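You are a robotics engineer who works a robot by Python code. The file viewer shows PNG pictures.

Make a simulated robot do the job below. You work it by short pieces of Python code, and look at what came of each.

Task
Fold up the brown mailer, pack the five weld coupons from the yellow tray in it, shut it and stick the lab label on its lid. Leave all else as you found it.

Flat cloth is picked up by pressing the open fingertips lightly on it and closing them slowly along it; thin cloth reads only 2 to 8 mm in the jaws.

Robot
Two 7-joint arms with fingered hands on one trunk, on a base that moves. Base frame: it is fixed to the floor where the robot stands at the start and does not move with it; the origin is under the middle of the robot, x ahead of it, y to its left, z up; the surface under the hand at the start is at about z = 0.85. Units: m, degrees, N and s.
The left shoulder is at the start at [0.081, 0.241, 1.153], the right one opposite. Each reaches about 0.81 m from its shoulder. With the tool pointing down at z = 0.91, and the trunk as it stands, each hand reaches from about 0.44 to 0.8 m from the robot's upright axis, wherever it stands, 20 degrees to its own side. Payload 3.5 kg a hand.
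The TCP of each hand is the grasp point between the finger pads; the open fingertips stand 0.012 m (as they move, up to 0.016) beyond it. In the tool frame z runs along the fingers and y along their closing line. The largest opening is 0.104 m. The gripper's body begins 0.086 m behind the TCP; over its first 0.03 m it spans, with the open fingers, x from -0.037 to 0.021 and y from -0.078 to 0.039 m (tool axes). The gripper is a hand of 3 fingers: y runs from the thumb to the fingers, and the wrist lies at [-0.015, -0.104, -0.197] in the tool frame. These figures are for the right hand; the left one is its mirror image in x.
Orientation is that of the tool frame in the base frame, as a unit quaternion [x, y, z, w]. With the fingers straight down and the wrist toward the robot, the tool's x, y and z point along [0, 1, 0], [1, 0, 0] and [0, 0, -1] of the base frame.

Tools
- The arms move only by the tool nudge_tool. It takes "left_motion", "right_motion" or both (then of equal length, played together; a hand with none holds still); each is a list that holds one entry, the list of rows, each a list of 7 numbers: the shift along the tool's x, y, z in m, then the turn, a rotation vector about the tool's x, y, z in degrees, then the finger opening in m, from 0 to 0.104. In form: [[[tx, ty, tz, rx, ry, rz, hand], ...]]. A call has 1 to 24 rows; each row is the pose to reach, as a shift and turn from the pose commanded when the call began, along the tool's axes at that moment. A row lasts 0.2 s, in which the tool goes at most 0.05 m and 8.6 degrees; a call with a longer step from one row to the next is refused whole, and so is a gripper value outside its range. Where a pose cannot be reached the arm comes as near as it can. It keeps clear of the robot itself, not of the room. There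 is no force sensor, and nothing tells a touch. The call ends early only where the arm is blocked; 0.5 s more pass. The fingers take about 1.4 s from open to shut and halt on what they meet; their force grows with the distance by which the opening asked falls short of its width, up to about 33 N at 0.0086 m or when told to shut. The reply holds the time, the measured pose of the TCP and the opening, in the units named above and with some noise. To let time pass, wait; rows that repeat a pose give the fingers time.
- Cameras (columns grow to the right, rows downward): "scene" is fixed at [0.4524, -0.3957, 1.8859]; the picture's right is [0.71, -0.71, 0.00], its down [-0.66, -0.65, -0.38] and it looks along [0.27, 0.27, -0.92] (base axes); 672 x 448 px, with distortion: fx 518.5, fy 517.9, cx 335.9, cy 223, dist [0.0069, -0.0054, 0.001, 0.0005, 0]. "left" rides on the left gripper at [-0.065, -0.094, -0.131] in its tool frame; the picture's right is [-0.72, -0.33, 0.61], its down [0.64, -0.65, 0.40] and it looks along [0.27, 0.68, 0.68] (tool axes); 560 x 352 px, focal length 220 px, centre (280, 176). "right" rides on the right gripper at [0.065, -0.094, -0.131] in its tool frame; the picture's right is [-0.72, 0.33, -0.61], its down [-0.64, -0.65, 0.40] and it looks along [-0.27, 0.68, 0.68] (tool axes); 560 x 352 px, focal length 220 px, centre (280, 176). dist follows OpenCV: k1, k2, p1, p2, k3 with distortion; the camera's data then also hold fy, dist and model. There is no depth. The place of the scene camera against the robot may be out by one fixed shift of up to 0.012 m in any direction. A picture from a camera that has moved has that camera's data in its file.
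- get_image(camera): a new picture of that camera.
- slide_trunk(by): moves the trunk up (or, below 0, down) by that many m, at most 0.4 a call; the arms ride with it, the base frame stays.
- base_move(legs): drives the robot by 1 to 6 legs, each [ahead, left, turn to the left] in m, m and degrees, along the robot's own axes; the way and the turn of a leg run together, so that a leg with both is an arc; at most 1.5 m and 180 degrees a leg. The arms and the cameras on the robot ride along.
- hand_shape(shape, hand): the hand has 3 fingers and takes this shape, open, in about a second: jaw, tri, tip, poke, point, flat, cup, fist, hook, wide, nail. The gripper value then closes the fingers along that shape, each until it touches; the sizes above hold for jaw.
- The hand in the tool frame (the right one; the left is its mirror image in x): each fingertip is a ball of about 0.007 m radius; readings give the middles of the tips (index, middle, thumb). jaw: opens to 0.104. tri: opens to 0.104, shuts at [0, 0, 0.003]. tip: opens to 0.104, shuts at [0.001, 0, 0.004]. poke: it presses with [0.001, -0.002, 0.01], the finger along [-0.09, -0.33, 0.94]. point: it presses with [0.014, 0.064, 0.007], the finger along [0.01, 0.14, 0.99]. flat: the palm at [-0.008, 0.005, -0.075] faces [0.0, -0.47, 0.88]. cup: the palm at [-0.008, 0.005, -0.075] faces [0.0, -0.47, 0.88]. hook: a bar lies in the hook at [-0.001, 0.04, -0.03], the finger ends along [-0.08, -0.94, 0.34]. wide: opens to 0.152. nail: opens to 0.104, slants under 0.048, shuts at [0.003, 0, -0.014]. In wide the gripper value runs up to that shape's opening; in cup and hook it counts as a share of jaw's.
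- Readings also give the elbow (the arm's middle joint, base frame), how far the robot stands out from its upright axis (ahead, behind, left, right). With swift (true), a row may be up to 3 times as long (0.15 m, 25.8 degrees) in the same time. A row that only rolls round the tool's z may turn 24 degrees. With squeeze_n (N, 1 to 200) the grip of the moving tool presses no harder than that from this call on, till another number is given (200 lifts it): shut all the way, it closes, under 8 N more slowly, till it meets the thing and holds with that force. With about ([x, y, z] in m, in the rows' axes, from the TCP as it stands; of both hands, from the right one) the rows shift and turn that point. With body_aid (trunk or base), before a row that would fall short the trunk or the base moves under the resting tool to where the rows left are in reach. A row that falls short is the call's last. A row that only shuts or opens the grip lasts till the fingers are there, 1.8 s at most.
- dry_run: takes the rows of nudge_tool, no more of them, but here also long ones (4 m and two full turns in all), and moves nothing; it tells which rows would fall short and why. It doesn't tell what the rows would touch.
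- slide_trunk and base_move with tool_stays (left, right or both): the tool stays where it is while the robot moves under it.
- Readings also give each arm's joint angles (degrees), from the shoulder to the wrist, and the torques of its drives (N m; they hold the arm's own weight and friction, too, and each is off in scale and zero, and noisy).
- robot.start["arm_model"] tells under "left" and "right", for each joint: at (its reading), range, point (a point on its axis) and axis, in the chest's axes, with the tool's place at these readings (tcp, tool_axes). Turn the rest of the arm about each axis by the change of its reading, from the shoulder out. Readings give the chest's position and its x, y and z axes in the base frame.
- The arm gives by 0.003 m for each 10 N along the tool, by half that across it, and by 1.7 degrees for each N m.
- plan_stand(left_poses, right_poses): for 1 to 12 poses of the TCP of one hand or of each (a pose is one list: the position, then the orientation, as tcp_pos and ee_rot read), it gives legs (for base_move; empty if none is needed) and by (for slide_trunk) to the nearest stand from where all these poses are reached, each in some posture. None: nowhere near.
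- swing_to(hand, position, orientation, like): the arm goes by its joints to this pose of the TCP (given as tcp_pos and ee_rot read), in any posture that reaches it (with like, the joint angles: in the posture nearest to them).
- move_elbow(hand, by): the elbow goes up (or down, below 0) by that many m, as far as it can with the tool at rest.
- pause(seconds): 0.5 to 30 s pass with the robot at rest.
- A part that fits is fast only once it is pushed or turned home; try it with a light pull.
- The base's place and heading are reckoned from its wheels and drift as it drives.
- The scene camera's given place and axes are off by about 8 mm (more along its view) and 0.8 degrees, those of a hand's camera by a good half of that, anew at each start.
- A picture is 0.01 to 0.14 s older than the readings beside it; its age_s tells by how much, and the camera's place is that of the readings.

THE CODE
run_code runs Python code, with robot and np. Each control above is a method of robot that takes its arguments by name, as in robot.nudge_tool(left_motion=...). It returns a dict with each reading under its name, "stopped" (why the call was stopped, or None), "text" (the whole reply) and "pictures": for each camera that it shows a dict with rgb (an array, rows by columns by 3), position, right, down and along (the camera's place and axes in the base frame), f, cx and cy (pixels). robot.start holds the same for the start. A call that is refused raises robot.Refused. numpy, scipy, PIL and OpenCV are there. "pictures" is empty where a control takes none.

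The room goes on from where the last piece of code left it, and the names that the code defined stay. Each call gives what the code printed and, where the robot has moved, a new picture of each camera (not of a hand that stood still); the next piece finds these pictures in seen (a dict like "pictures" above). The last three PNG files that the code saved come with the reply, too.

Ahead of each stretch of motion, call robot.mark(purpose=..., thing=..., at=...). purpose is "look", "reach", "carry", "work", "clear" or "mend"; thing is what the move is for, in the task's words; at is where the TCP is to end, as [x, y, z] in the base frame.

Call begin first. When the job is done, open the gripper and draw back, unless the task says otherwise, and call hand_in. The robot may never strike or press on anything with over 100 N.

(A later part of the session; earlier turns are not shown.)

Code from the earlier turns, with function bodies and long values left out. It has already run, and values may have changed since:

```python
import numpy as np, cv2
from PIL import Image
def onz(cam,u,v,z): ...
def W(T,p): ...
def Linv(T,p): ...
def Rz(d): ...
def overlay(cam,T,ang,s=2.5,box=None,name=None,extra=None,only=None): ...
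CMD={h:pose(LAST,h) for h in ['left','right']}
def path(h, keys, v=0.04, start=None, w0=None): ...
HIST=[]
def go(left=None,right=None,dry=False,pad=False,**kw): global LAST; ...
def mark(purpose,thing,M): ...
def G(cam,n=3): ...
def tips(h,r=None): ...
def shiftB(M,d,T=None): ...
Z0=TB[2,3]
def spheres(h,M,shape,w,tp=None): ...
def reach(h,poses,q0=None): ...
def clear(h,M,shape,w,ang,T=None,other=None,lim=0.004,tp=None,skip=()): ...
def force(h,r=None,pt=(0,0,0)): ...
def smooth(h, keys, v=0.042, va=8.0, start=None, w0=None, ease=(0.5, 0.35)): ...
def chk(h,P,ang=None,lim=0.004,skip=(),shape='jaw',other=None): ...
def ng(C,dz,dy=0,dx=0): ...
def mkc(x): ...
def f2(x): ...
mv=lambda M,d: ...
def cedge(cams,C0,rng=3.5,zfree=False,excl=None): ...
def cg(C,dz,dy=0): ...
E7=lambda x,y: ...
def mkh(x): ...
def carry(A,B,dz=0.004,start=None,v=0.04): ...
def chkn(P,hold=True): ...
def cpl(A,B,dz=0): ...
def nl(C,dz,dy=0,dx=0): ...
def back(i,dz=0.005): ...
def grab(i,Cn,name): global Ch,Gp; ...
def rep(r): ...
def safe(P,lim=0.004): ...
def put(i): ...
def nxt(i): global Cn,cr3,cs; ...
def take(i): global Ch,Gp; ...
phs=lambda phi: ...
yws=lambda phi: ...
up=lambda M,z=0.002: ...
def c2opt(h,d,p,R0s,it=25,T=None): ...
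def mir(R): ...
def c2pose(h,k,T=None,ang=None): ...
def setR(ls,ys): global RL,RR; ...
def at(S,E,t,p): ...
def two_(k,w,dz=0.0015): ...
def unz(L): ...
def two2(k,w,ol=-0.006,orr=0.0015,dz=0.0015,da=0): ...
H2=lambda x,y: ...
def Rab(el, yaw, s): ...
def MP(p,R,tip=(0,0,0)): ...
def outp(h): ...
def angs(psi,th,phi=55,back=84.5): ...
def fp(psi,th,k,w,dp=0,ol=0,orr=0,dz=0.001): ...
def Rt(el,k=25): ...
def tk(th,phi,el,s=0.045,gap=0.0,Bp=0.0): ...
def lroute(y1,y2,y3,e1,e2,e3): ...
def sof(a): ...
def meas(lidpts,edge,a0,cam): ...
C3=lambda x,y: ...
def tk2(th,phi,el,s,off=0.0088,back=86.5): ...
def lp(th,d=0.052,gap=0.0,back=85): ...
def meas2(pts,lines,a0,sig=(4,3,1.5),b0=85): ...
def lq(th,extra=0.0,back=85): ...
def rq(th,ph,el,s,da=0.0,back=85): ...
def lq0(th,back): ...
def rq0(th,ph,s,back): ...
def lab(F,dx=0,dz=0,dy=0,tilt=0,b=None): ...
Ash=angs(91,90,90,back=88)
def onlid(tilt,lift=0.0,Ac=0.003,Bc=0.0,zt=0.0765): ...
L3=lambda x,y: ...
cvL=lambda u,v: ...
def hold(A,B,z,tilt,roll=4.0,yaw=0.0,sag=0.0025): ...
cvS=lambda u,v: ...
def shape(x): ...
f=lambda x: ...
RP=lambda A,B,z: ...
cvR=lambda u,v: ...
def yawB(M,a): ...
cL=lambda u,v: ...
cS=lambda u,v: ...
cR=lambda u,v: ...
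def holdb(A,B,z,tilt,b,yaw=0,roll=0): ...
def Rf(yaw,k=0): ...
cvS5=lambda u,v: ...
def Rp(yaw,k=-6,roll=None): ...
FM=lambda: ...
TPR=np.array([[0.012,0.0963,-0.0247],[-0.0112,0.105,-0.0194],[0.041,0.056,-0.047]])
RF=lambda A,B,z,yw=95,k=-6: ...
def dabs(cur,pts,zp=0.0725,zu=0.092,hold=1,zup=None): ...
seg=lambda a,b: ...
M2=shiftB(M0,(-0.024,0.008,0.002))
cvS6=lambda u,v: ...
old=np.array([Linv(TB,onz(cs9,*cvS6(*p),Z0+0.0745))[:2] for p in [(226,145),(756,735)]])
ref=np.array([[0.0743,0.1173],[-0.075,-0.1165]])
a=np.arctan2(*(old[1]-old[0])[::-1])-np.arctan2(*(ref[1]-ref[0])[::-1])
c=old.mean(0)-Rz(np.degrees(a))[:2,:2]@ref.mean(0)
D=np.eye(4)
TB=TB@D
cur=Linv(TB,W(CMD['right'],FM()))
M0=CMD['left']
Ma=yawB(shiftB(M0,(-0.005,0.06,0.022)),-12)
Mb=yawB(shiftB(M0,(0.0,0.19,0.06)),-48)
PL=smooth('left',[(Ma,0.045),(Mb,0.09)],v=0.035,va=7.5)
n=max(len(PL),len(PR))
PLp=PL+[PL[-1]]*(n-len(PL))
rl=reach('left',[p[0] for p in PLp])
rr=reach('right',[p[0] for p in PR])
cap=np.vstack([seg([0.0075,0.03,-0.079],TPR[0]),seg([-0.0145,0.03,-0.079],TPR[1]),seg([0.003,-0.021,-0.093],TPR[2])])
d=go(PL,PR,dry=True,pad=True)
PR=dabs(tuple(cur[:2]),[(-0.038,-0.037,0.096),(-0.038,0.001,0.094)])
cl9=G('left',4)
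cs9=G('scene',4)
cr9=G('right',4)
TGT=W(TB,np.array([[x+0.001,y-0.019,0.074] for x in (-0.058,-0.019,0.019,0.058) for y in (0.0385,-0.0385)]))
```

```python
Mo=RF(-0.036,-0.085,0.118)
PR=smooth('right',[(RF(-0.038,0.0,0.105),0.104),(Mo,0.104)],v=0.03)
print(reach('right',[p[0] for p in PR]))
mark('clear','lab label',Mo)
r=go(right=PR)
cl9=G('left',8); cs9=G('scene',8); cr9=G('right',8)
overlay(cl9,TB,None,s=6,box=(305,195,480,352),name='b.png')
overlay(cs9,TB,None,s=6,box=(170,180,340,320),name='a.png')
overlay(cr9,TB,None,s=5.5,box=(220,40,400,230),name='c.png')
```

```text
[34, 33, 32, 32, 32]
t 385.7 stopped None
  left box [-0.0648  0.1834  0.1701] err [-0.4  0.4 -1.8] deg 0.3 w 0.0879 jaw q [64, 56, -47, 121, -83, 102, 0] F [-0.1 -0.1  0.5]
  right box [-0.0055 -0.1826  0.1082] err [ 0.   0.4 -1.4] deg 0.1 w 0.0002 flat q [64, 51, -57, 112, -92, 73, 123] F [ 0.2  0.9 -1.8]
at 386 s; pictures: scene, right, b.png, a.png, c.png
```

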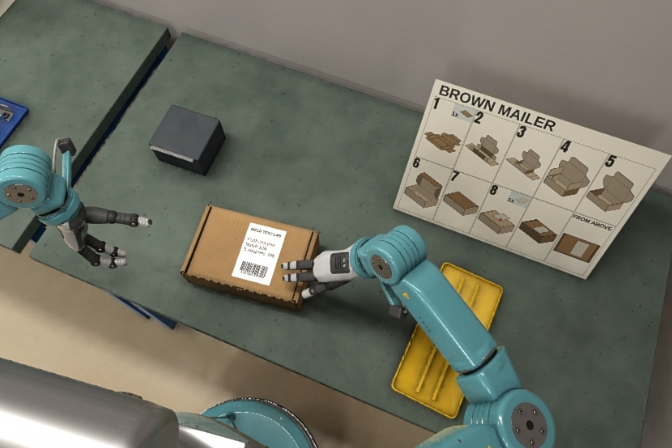

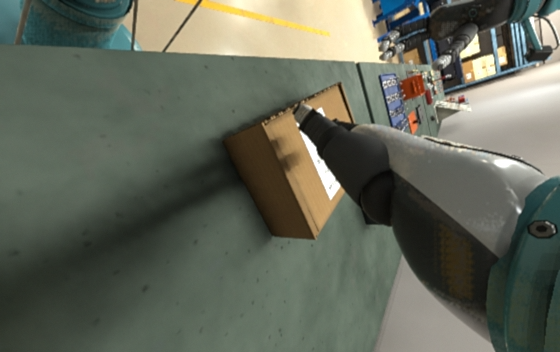

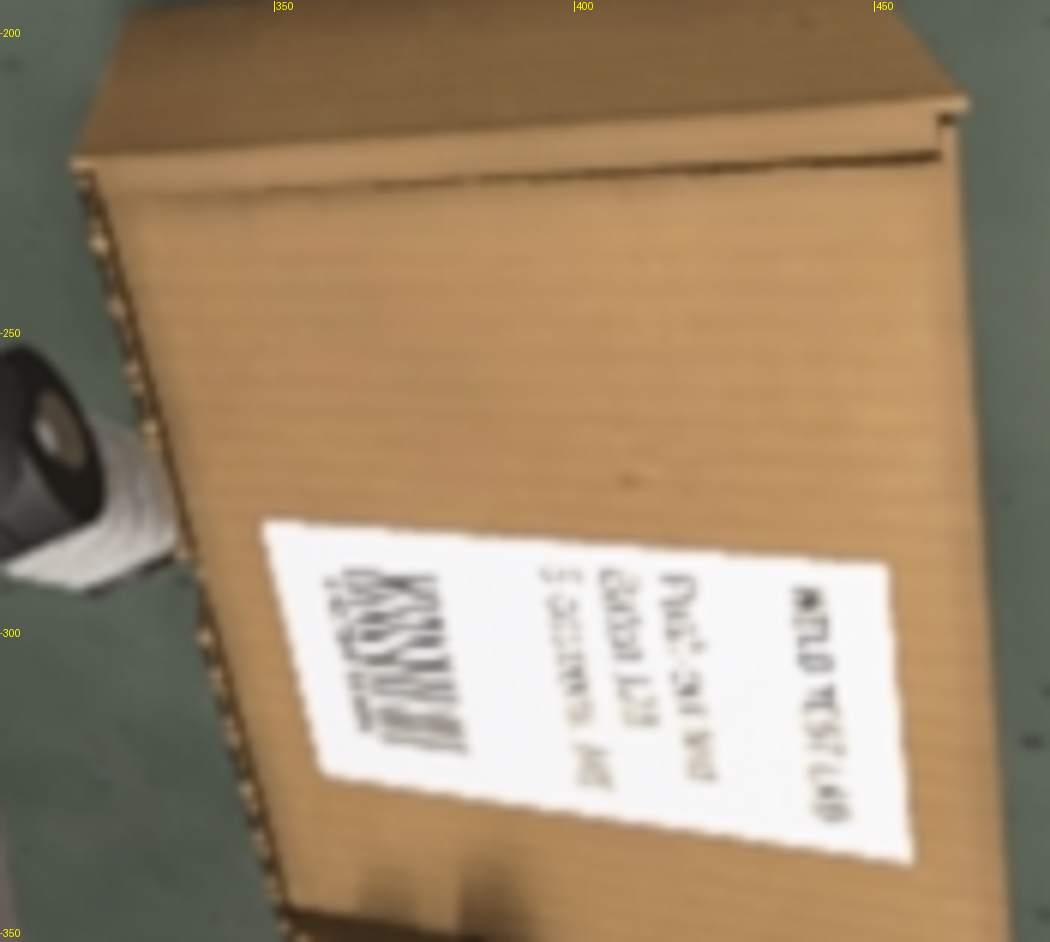

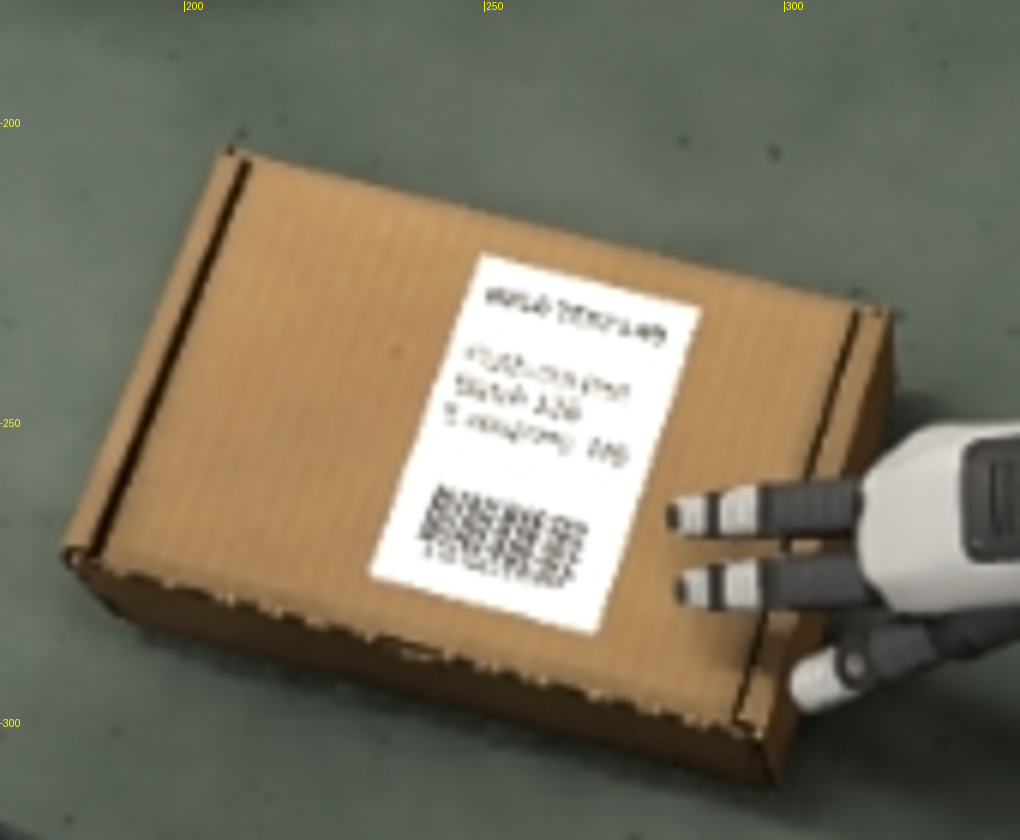

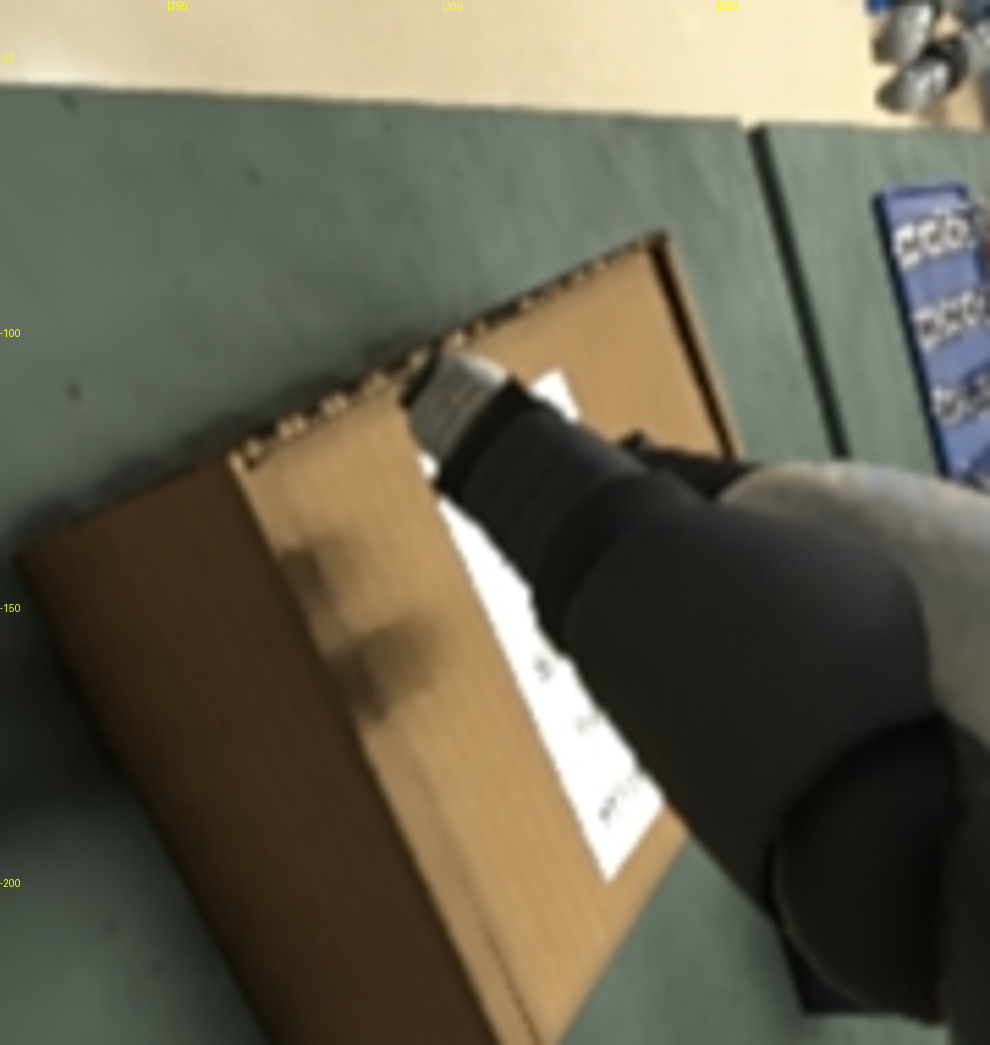

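```python
MRe=shiftB(CMD['right'],(0.0,-0.06,0.085)); MLe=shiftB(CMD['left'],(0.015,0.05,0.03))
PR=smooth('right',[(MRe,0.104)],v=0.035); PL=smooth('left',[(MLe,0.1)],v=0.03)
chk('left',PL,Ash,lim=0.04); print(reach('right',[p[0] for p in PR]),clear('right',MRe,'jaw',0.104,Ash,lim=0.06))
d=go(PL,PR,dry=True)
if 'every row is in reach' in d['text']:
    mark('clear','brown mailer',MRe)
    r=go(PL,PR)
    r=robot.hand_shape(shape='jaw',hand='right'); LAST=r; HIST.append(r)
    print(r['right_gripper_width'],r['left_gripper_width'],np.round(tips('right'),3),np.round(tips('left'),3))
    csE=G('scene',8); crE=G('right',6)
    s0=np.asarray(robot.start['pictures']['scene']['rgb'])
    Image.fromarray(np.vstack([s0,np.asarray(csE['rgb'])])).resize((1008,1344),Image.BICUBIC).save('a.png')
    overlay(csE,TB,None,s=6,box=(170,180,340,320),name='b.png')
    overlay(crE,TB,None,s=2,name='c.png')
```

```text
0 [-0.061  0.195  0.179] 0.092 23 
1 [-0.056  0.212  0.189] 0.096 26 
2 [-0.052  0.224  0.197] 0.098 26 
3 [-0.049  0.233  0.202] 0.1 26 
[32, 32, 32, 33, 33] 
5 rows; every row is in reach
left fingertips at the last pose, as now bent (base frame): [[0.384, 0.156, 1.01], [0.375, 0.142, 1.014], [0.45, 0.131, 1.087]]
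right fingertips at the last pose, as now bent (base frame): [[0.613, -0.186, 1.054], [0.627, -0.164, 1.049], [0.615, -0.235, 1.073]]
t 387.2 stopped None
  left box [-0.0482  0.2329  0.2009] err [ 1.3 -0.  -1. ] deg 0.3 w 0.0969 jaw q [69, 61, -46, 115, -78, 105, -8] F [-0.  -0.4  0.1]
  right box [-0.0053 -0.2441  0.1938] err [ 0.2 -1.  -0.8] deg 0.1 w 0.0002 flat q [71, 59, -49, 110, -79, 84, 119] F [ 0.2  1.1 -1.5]
0.0975 0.0969 [[-0.025 -0.187  0.183]
 [-0.008 -0.183  0.184]
 [ 0.002 -0.296  0.195]] [[-0.069  0.262  0.156]
 [-0.084  0.254  0.16 ]
 [-0.02   0.202  0.241]]
at 388 s; pictures: scene, right, left, a.png, b.png, c.png
```

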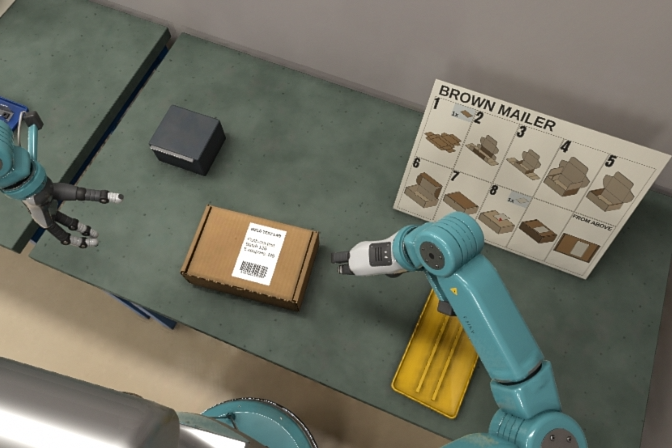

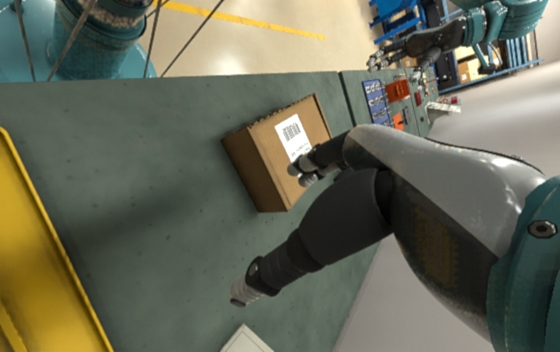

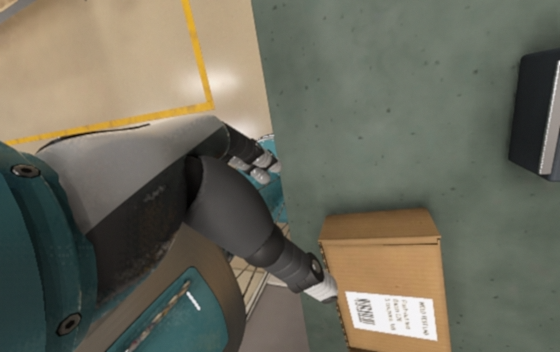

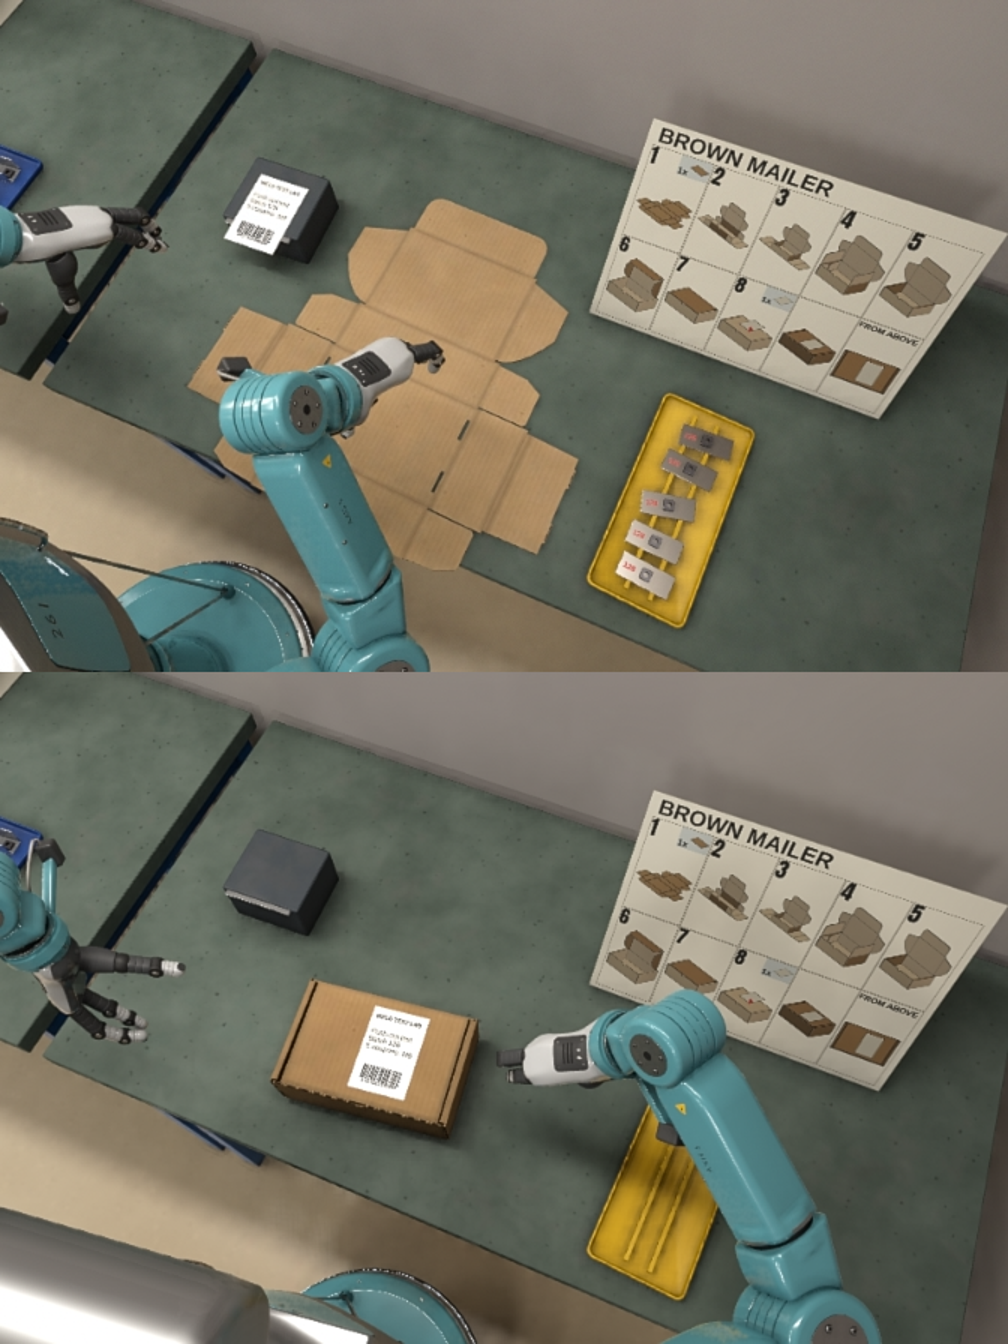

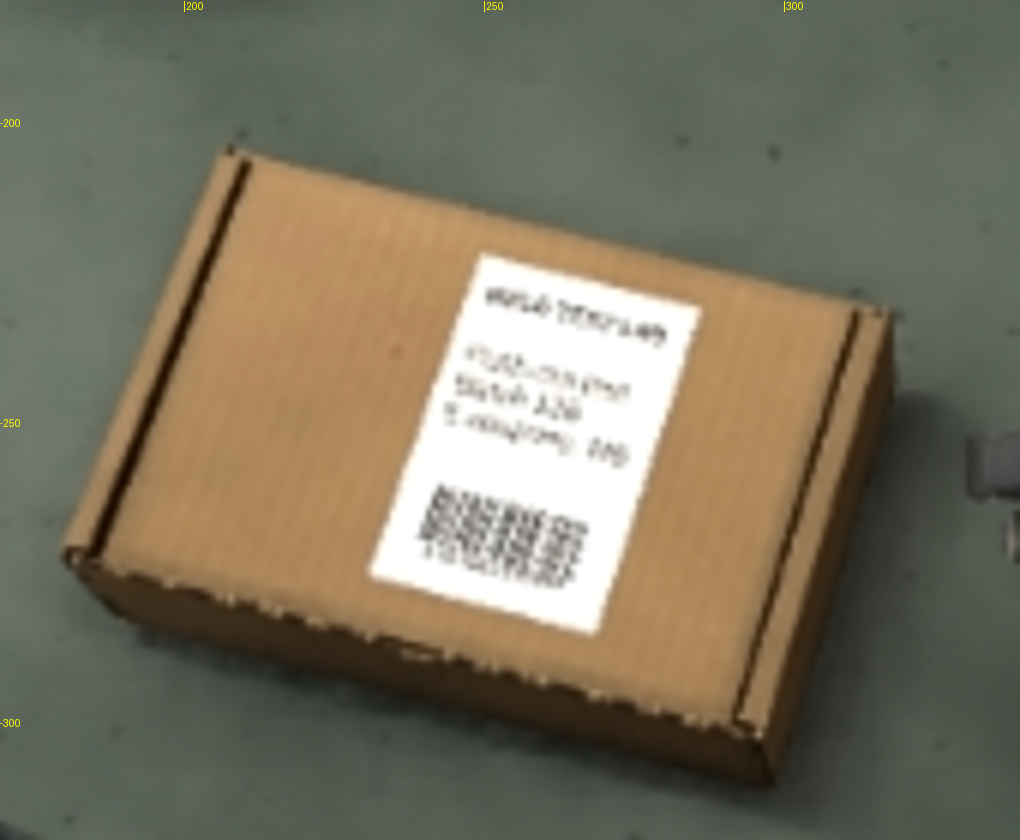

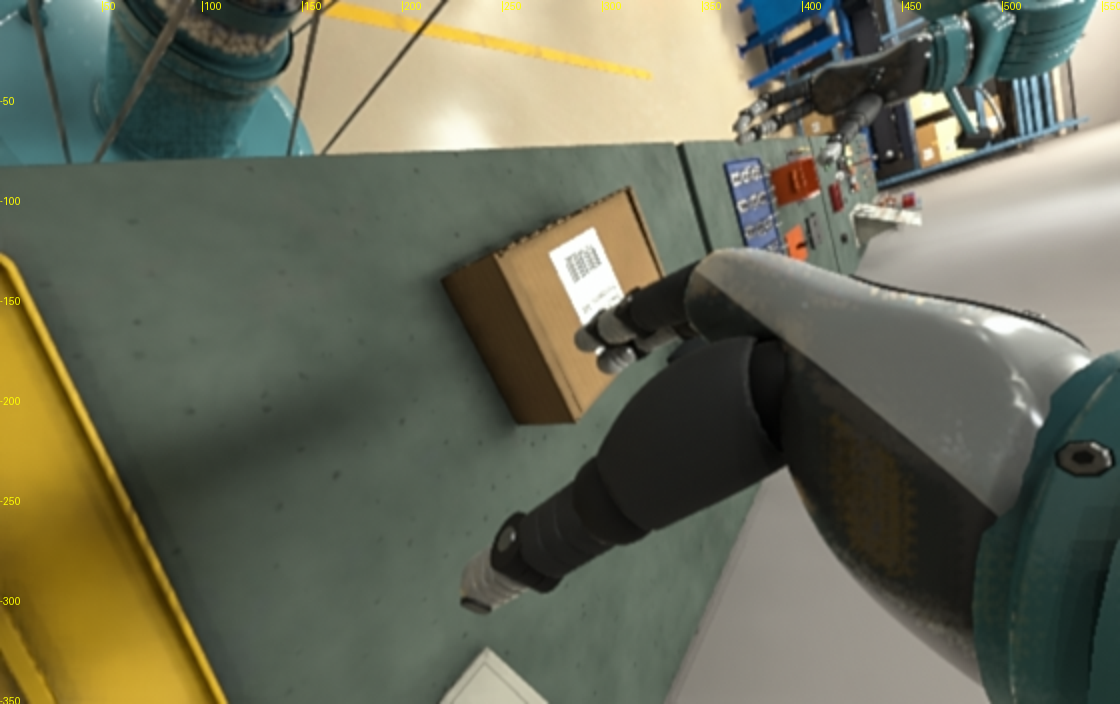

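Request:
hand_in()

```text
Handed in.
```

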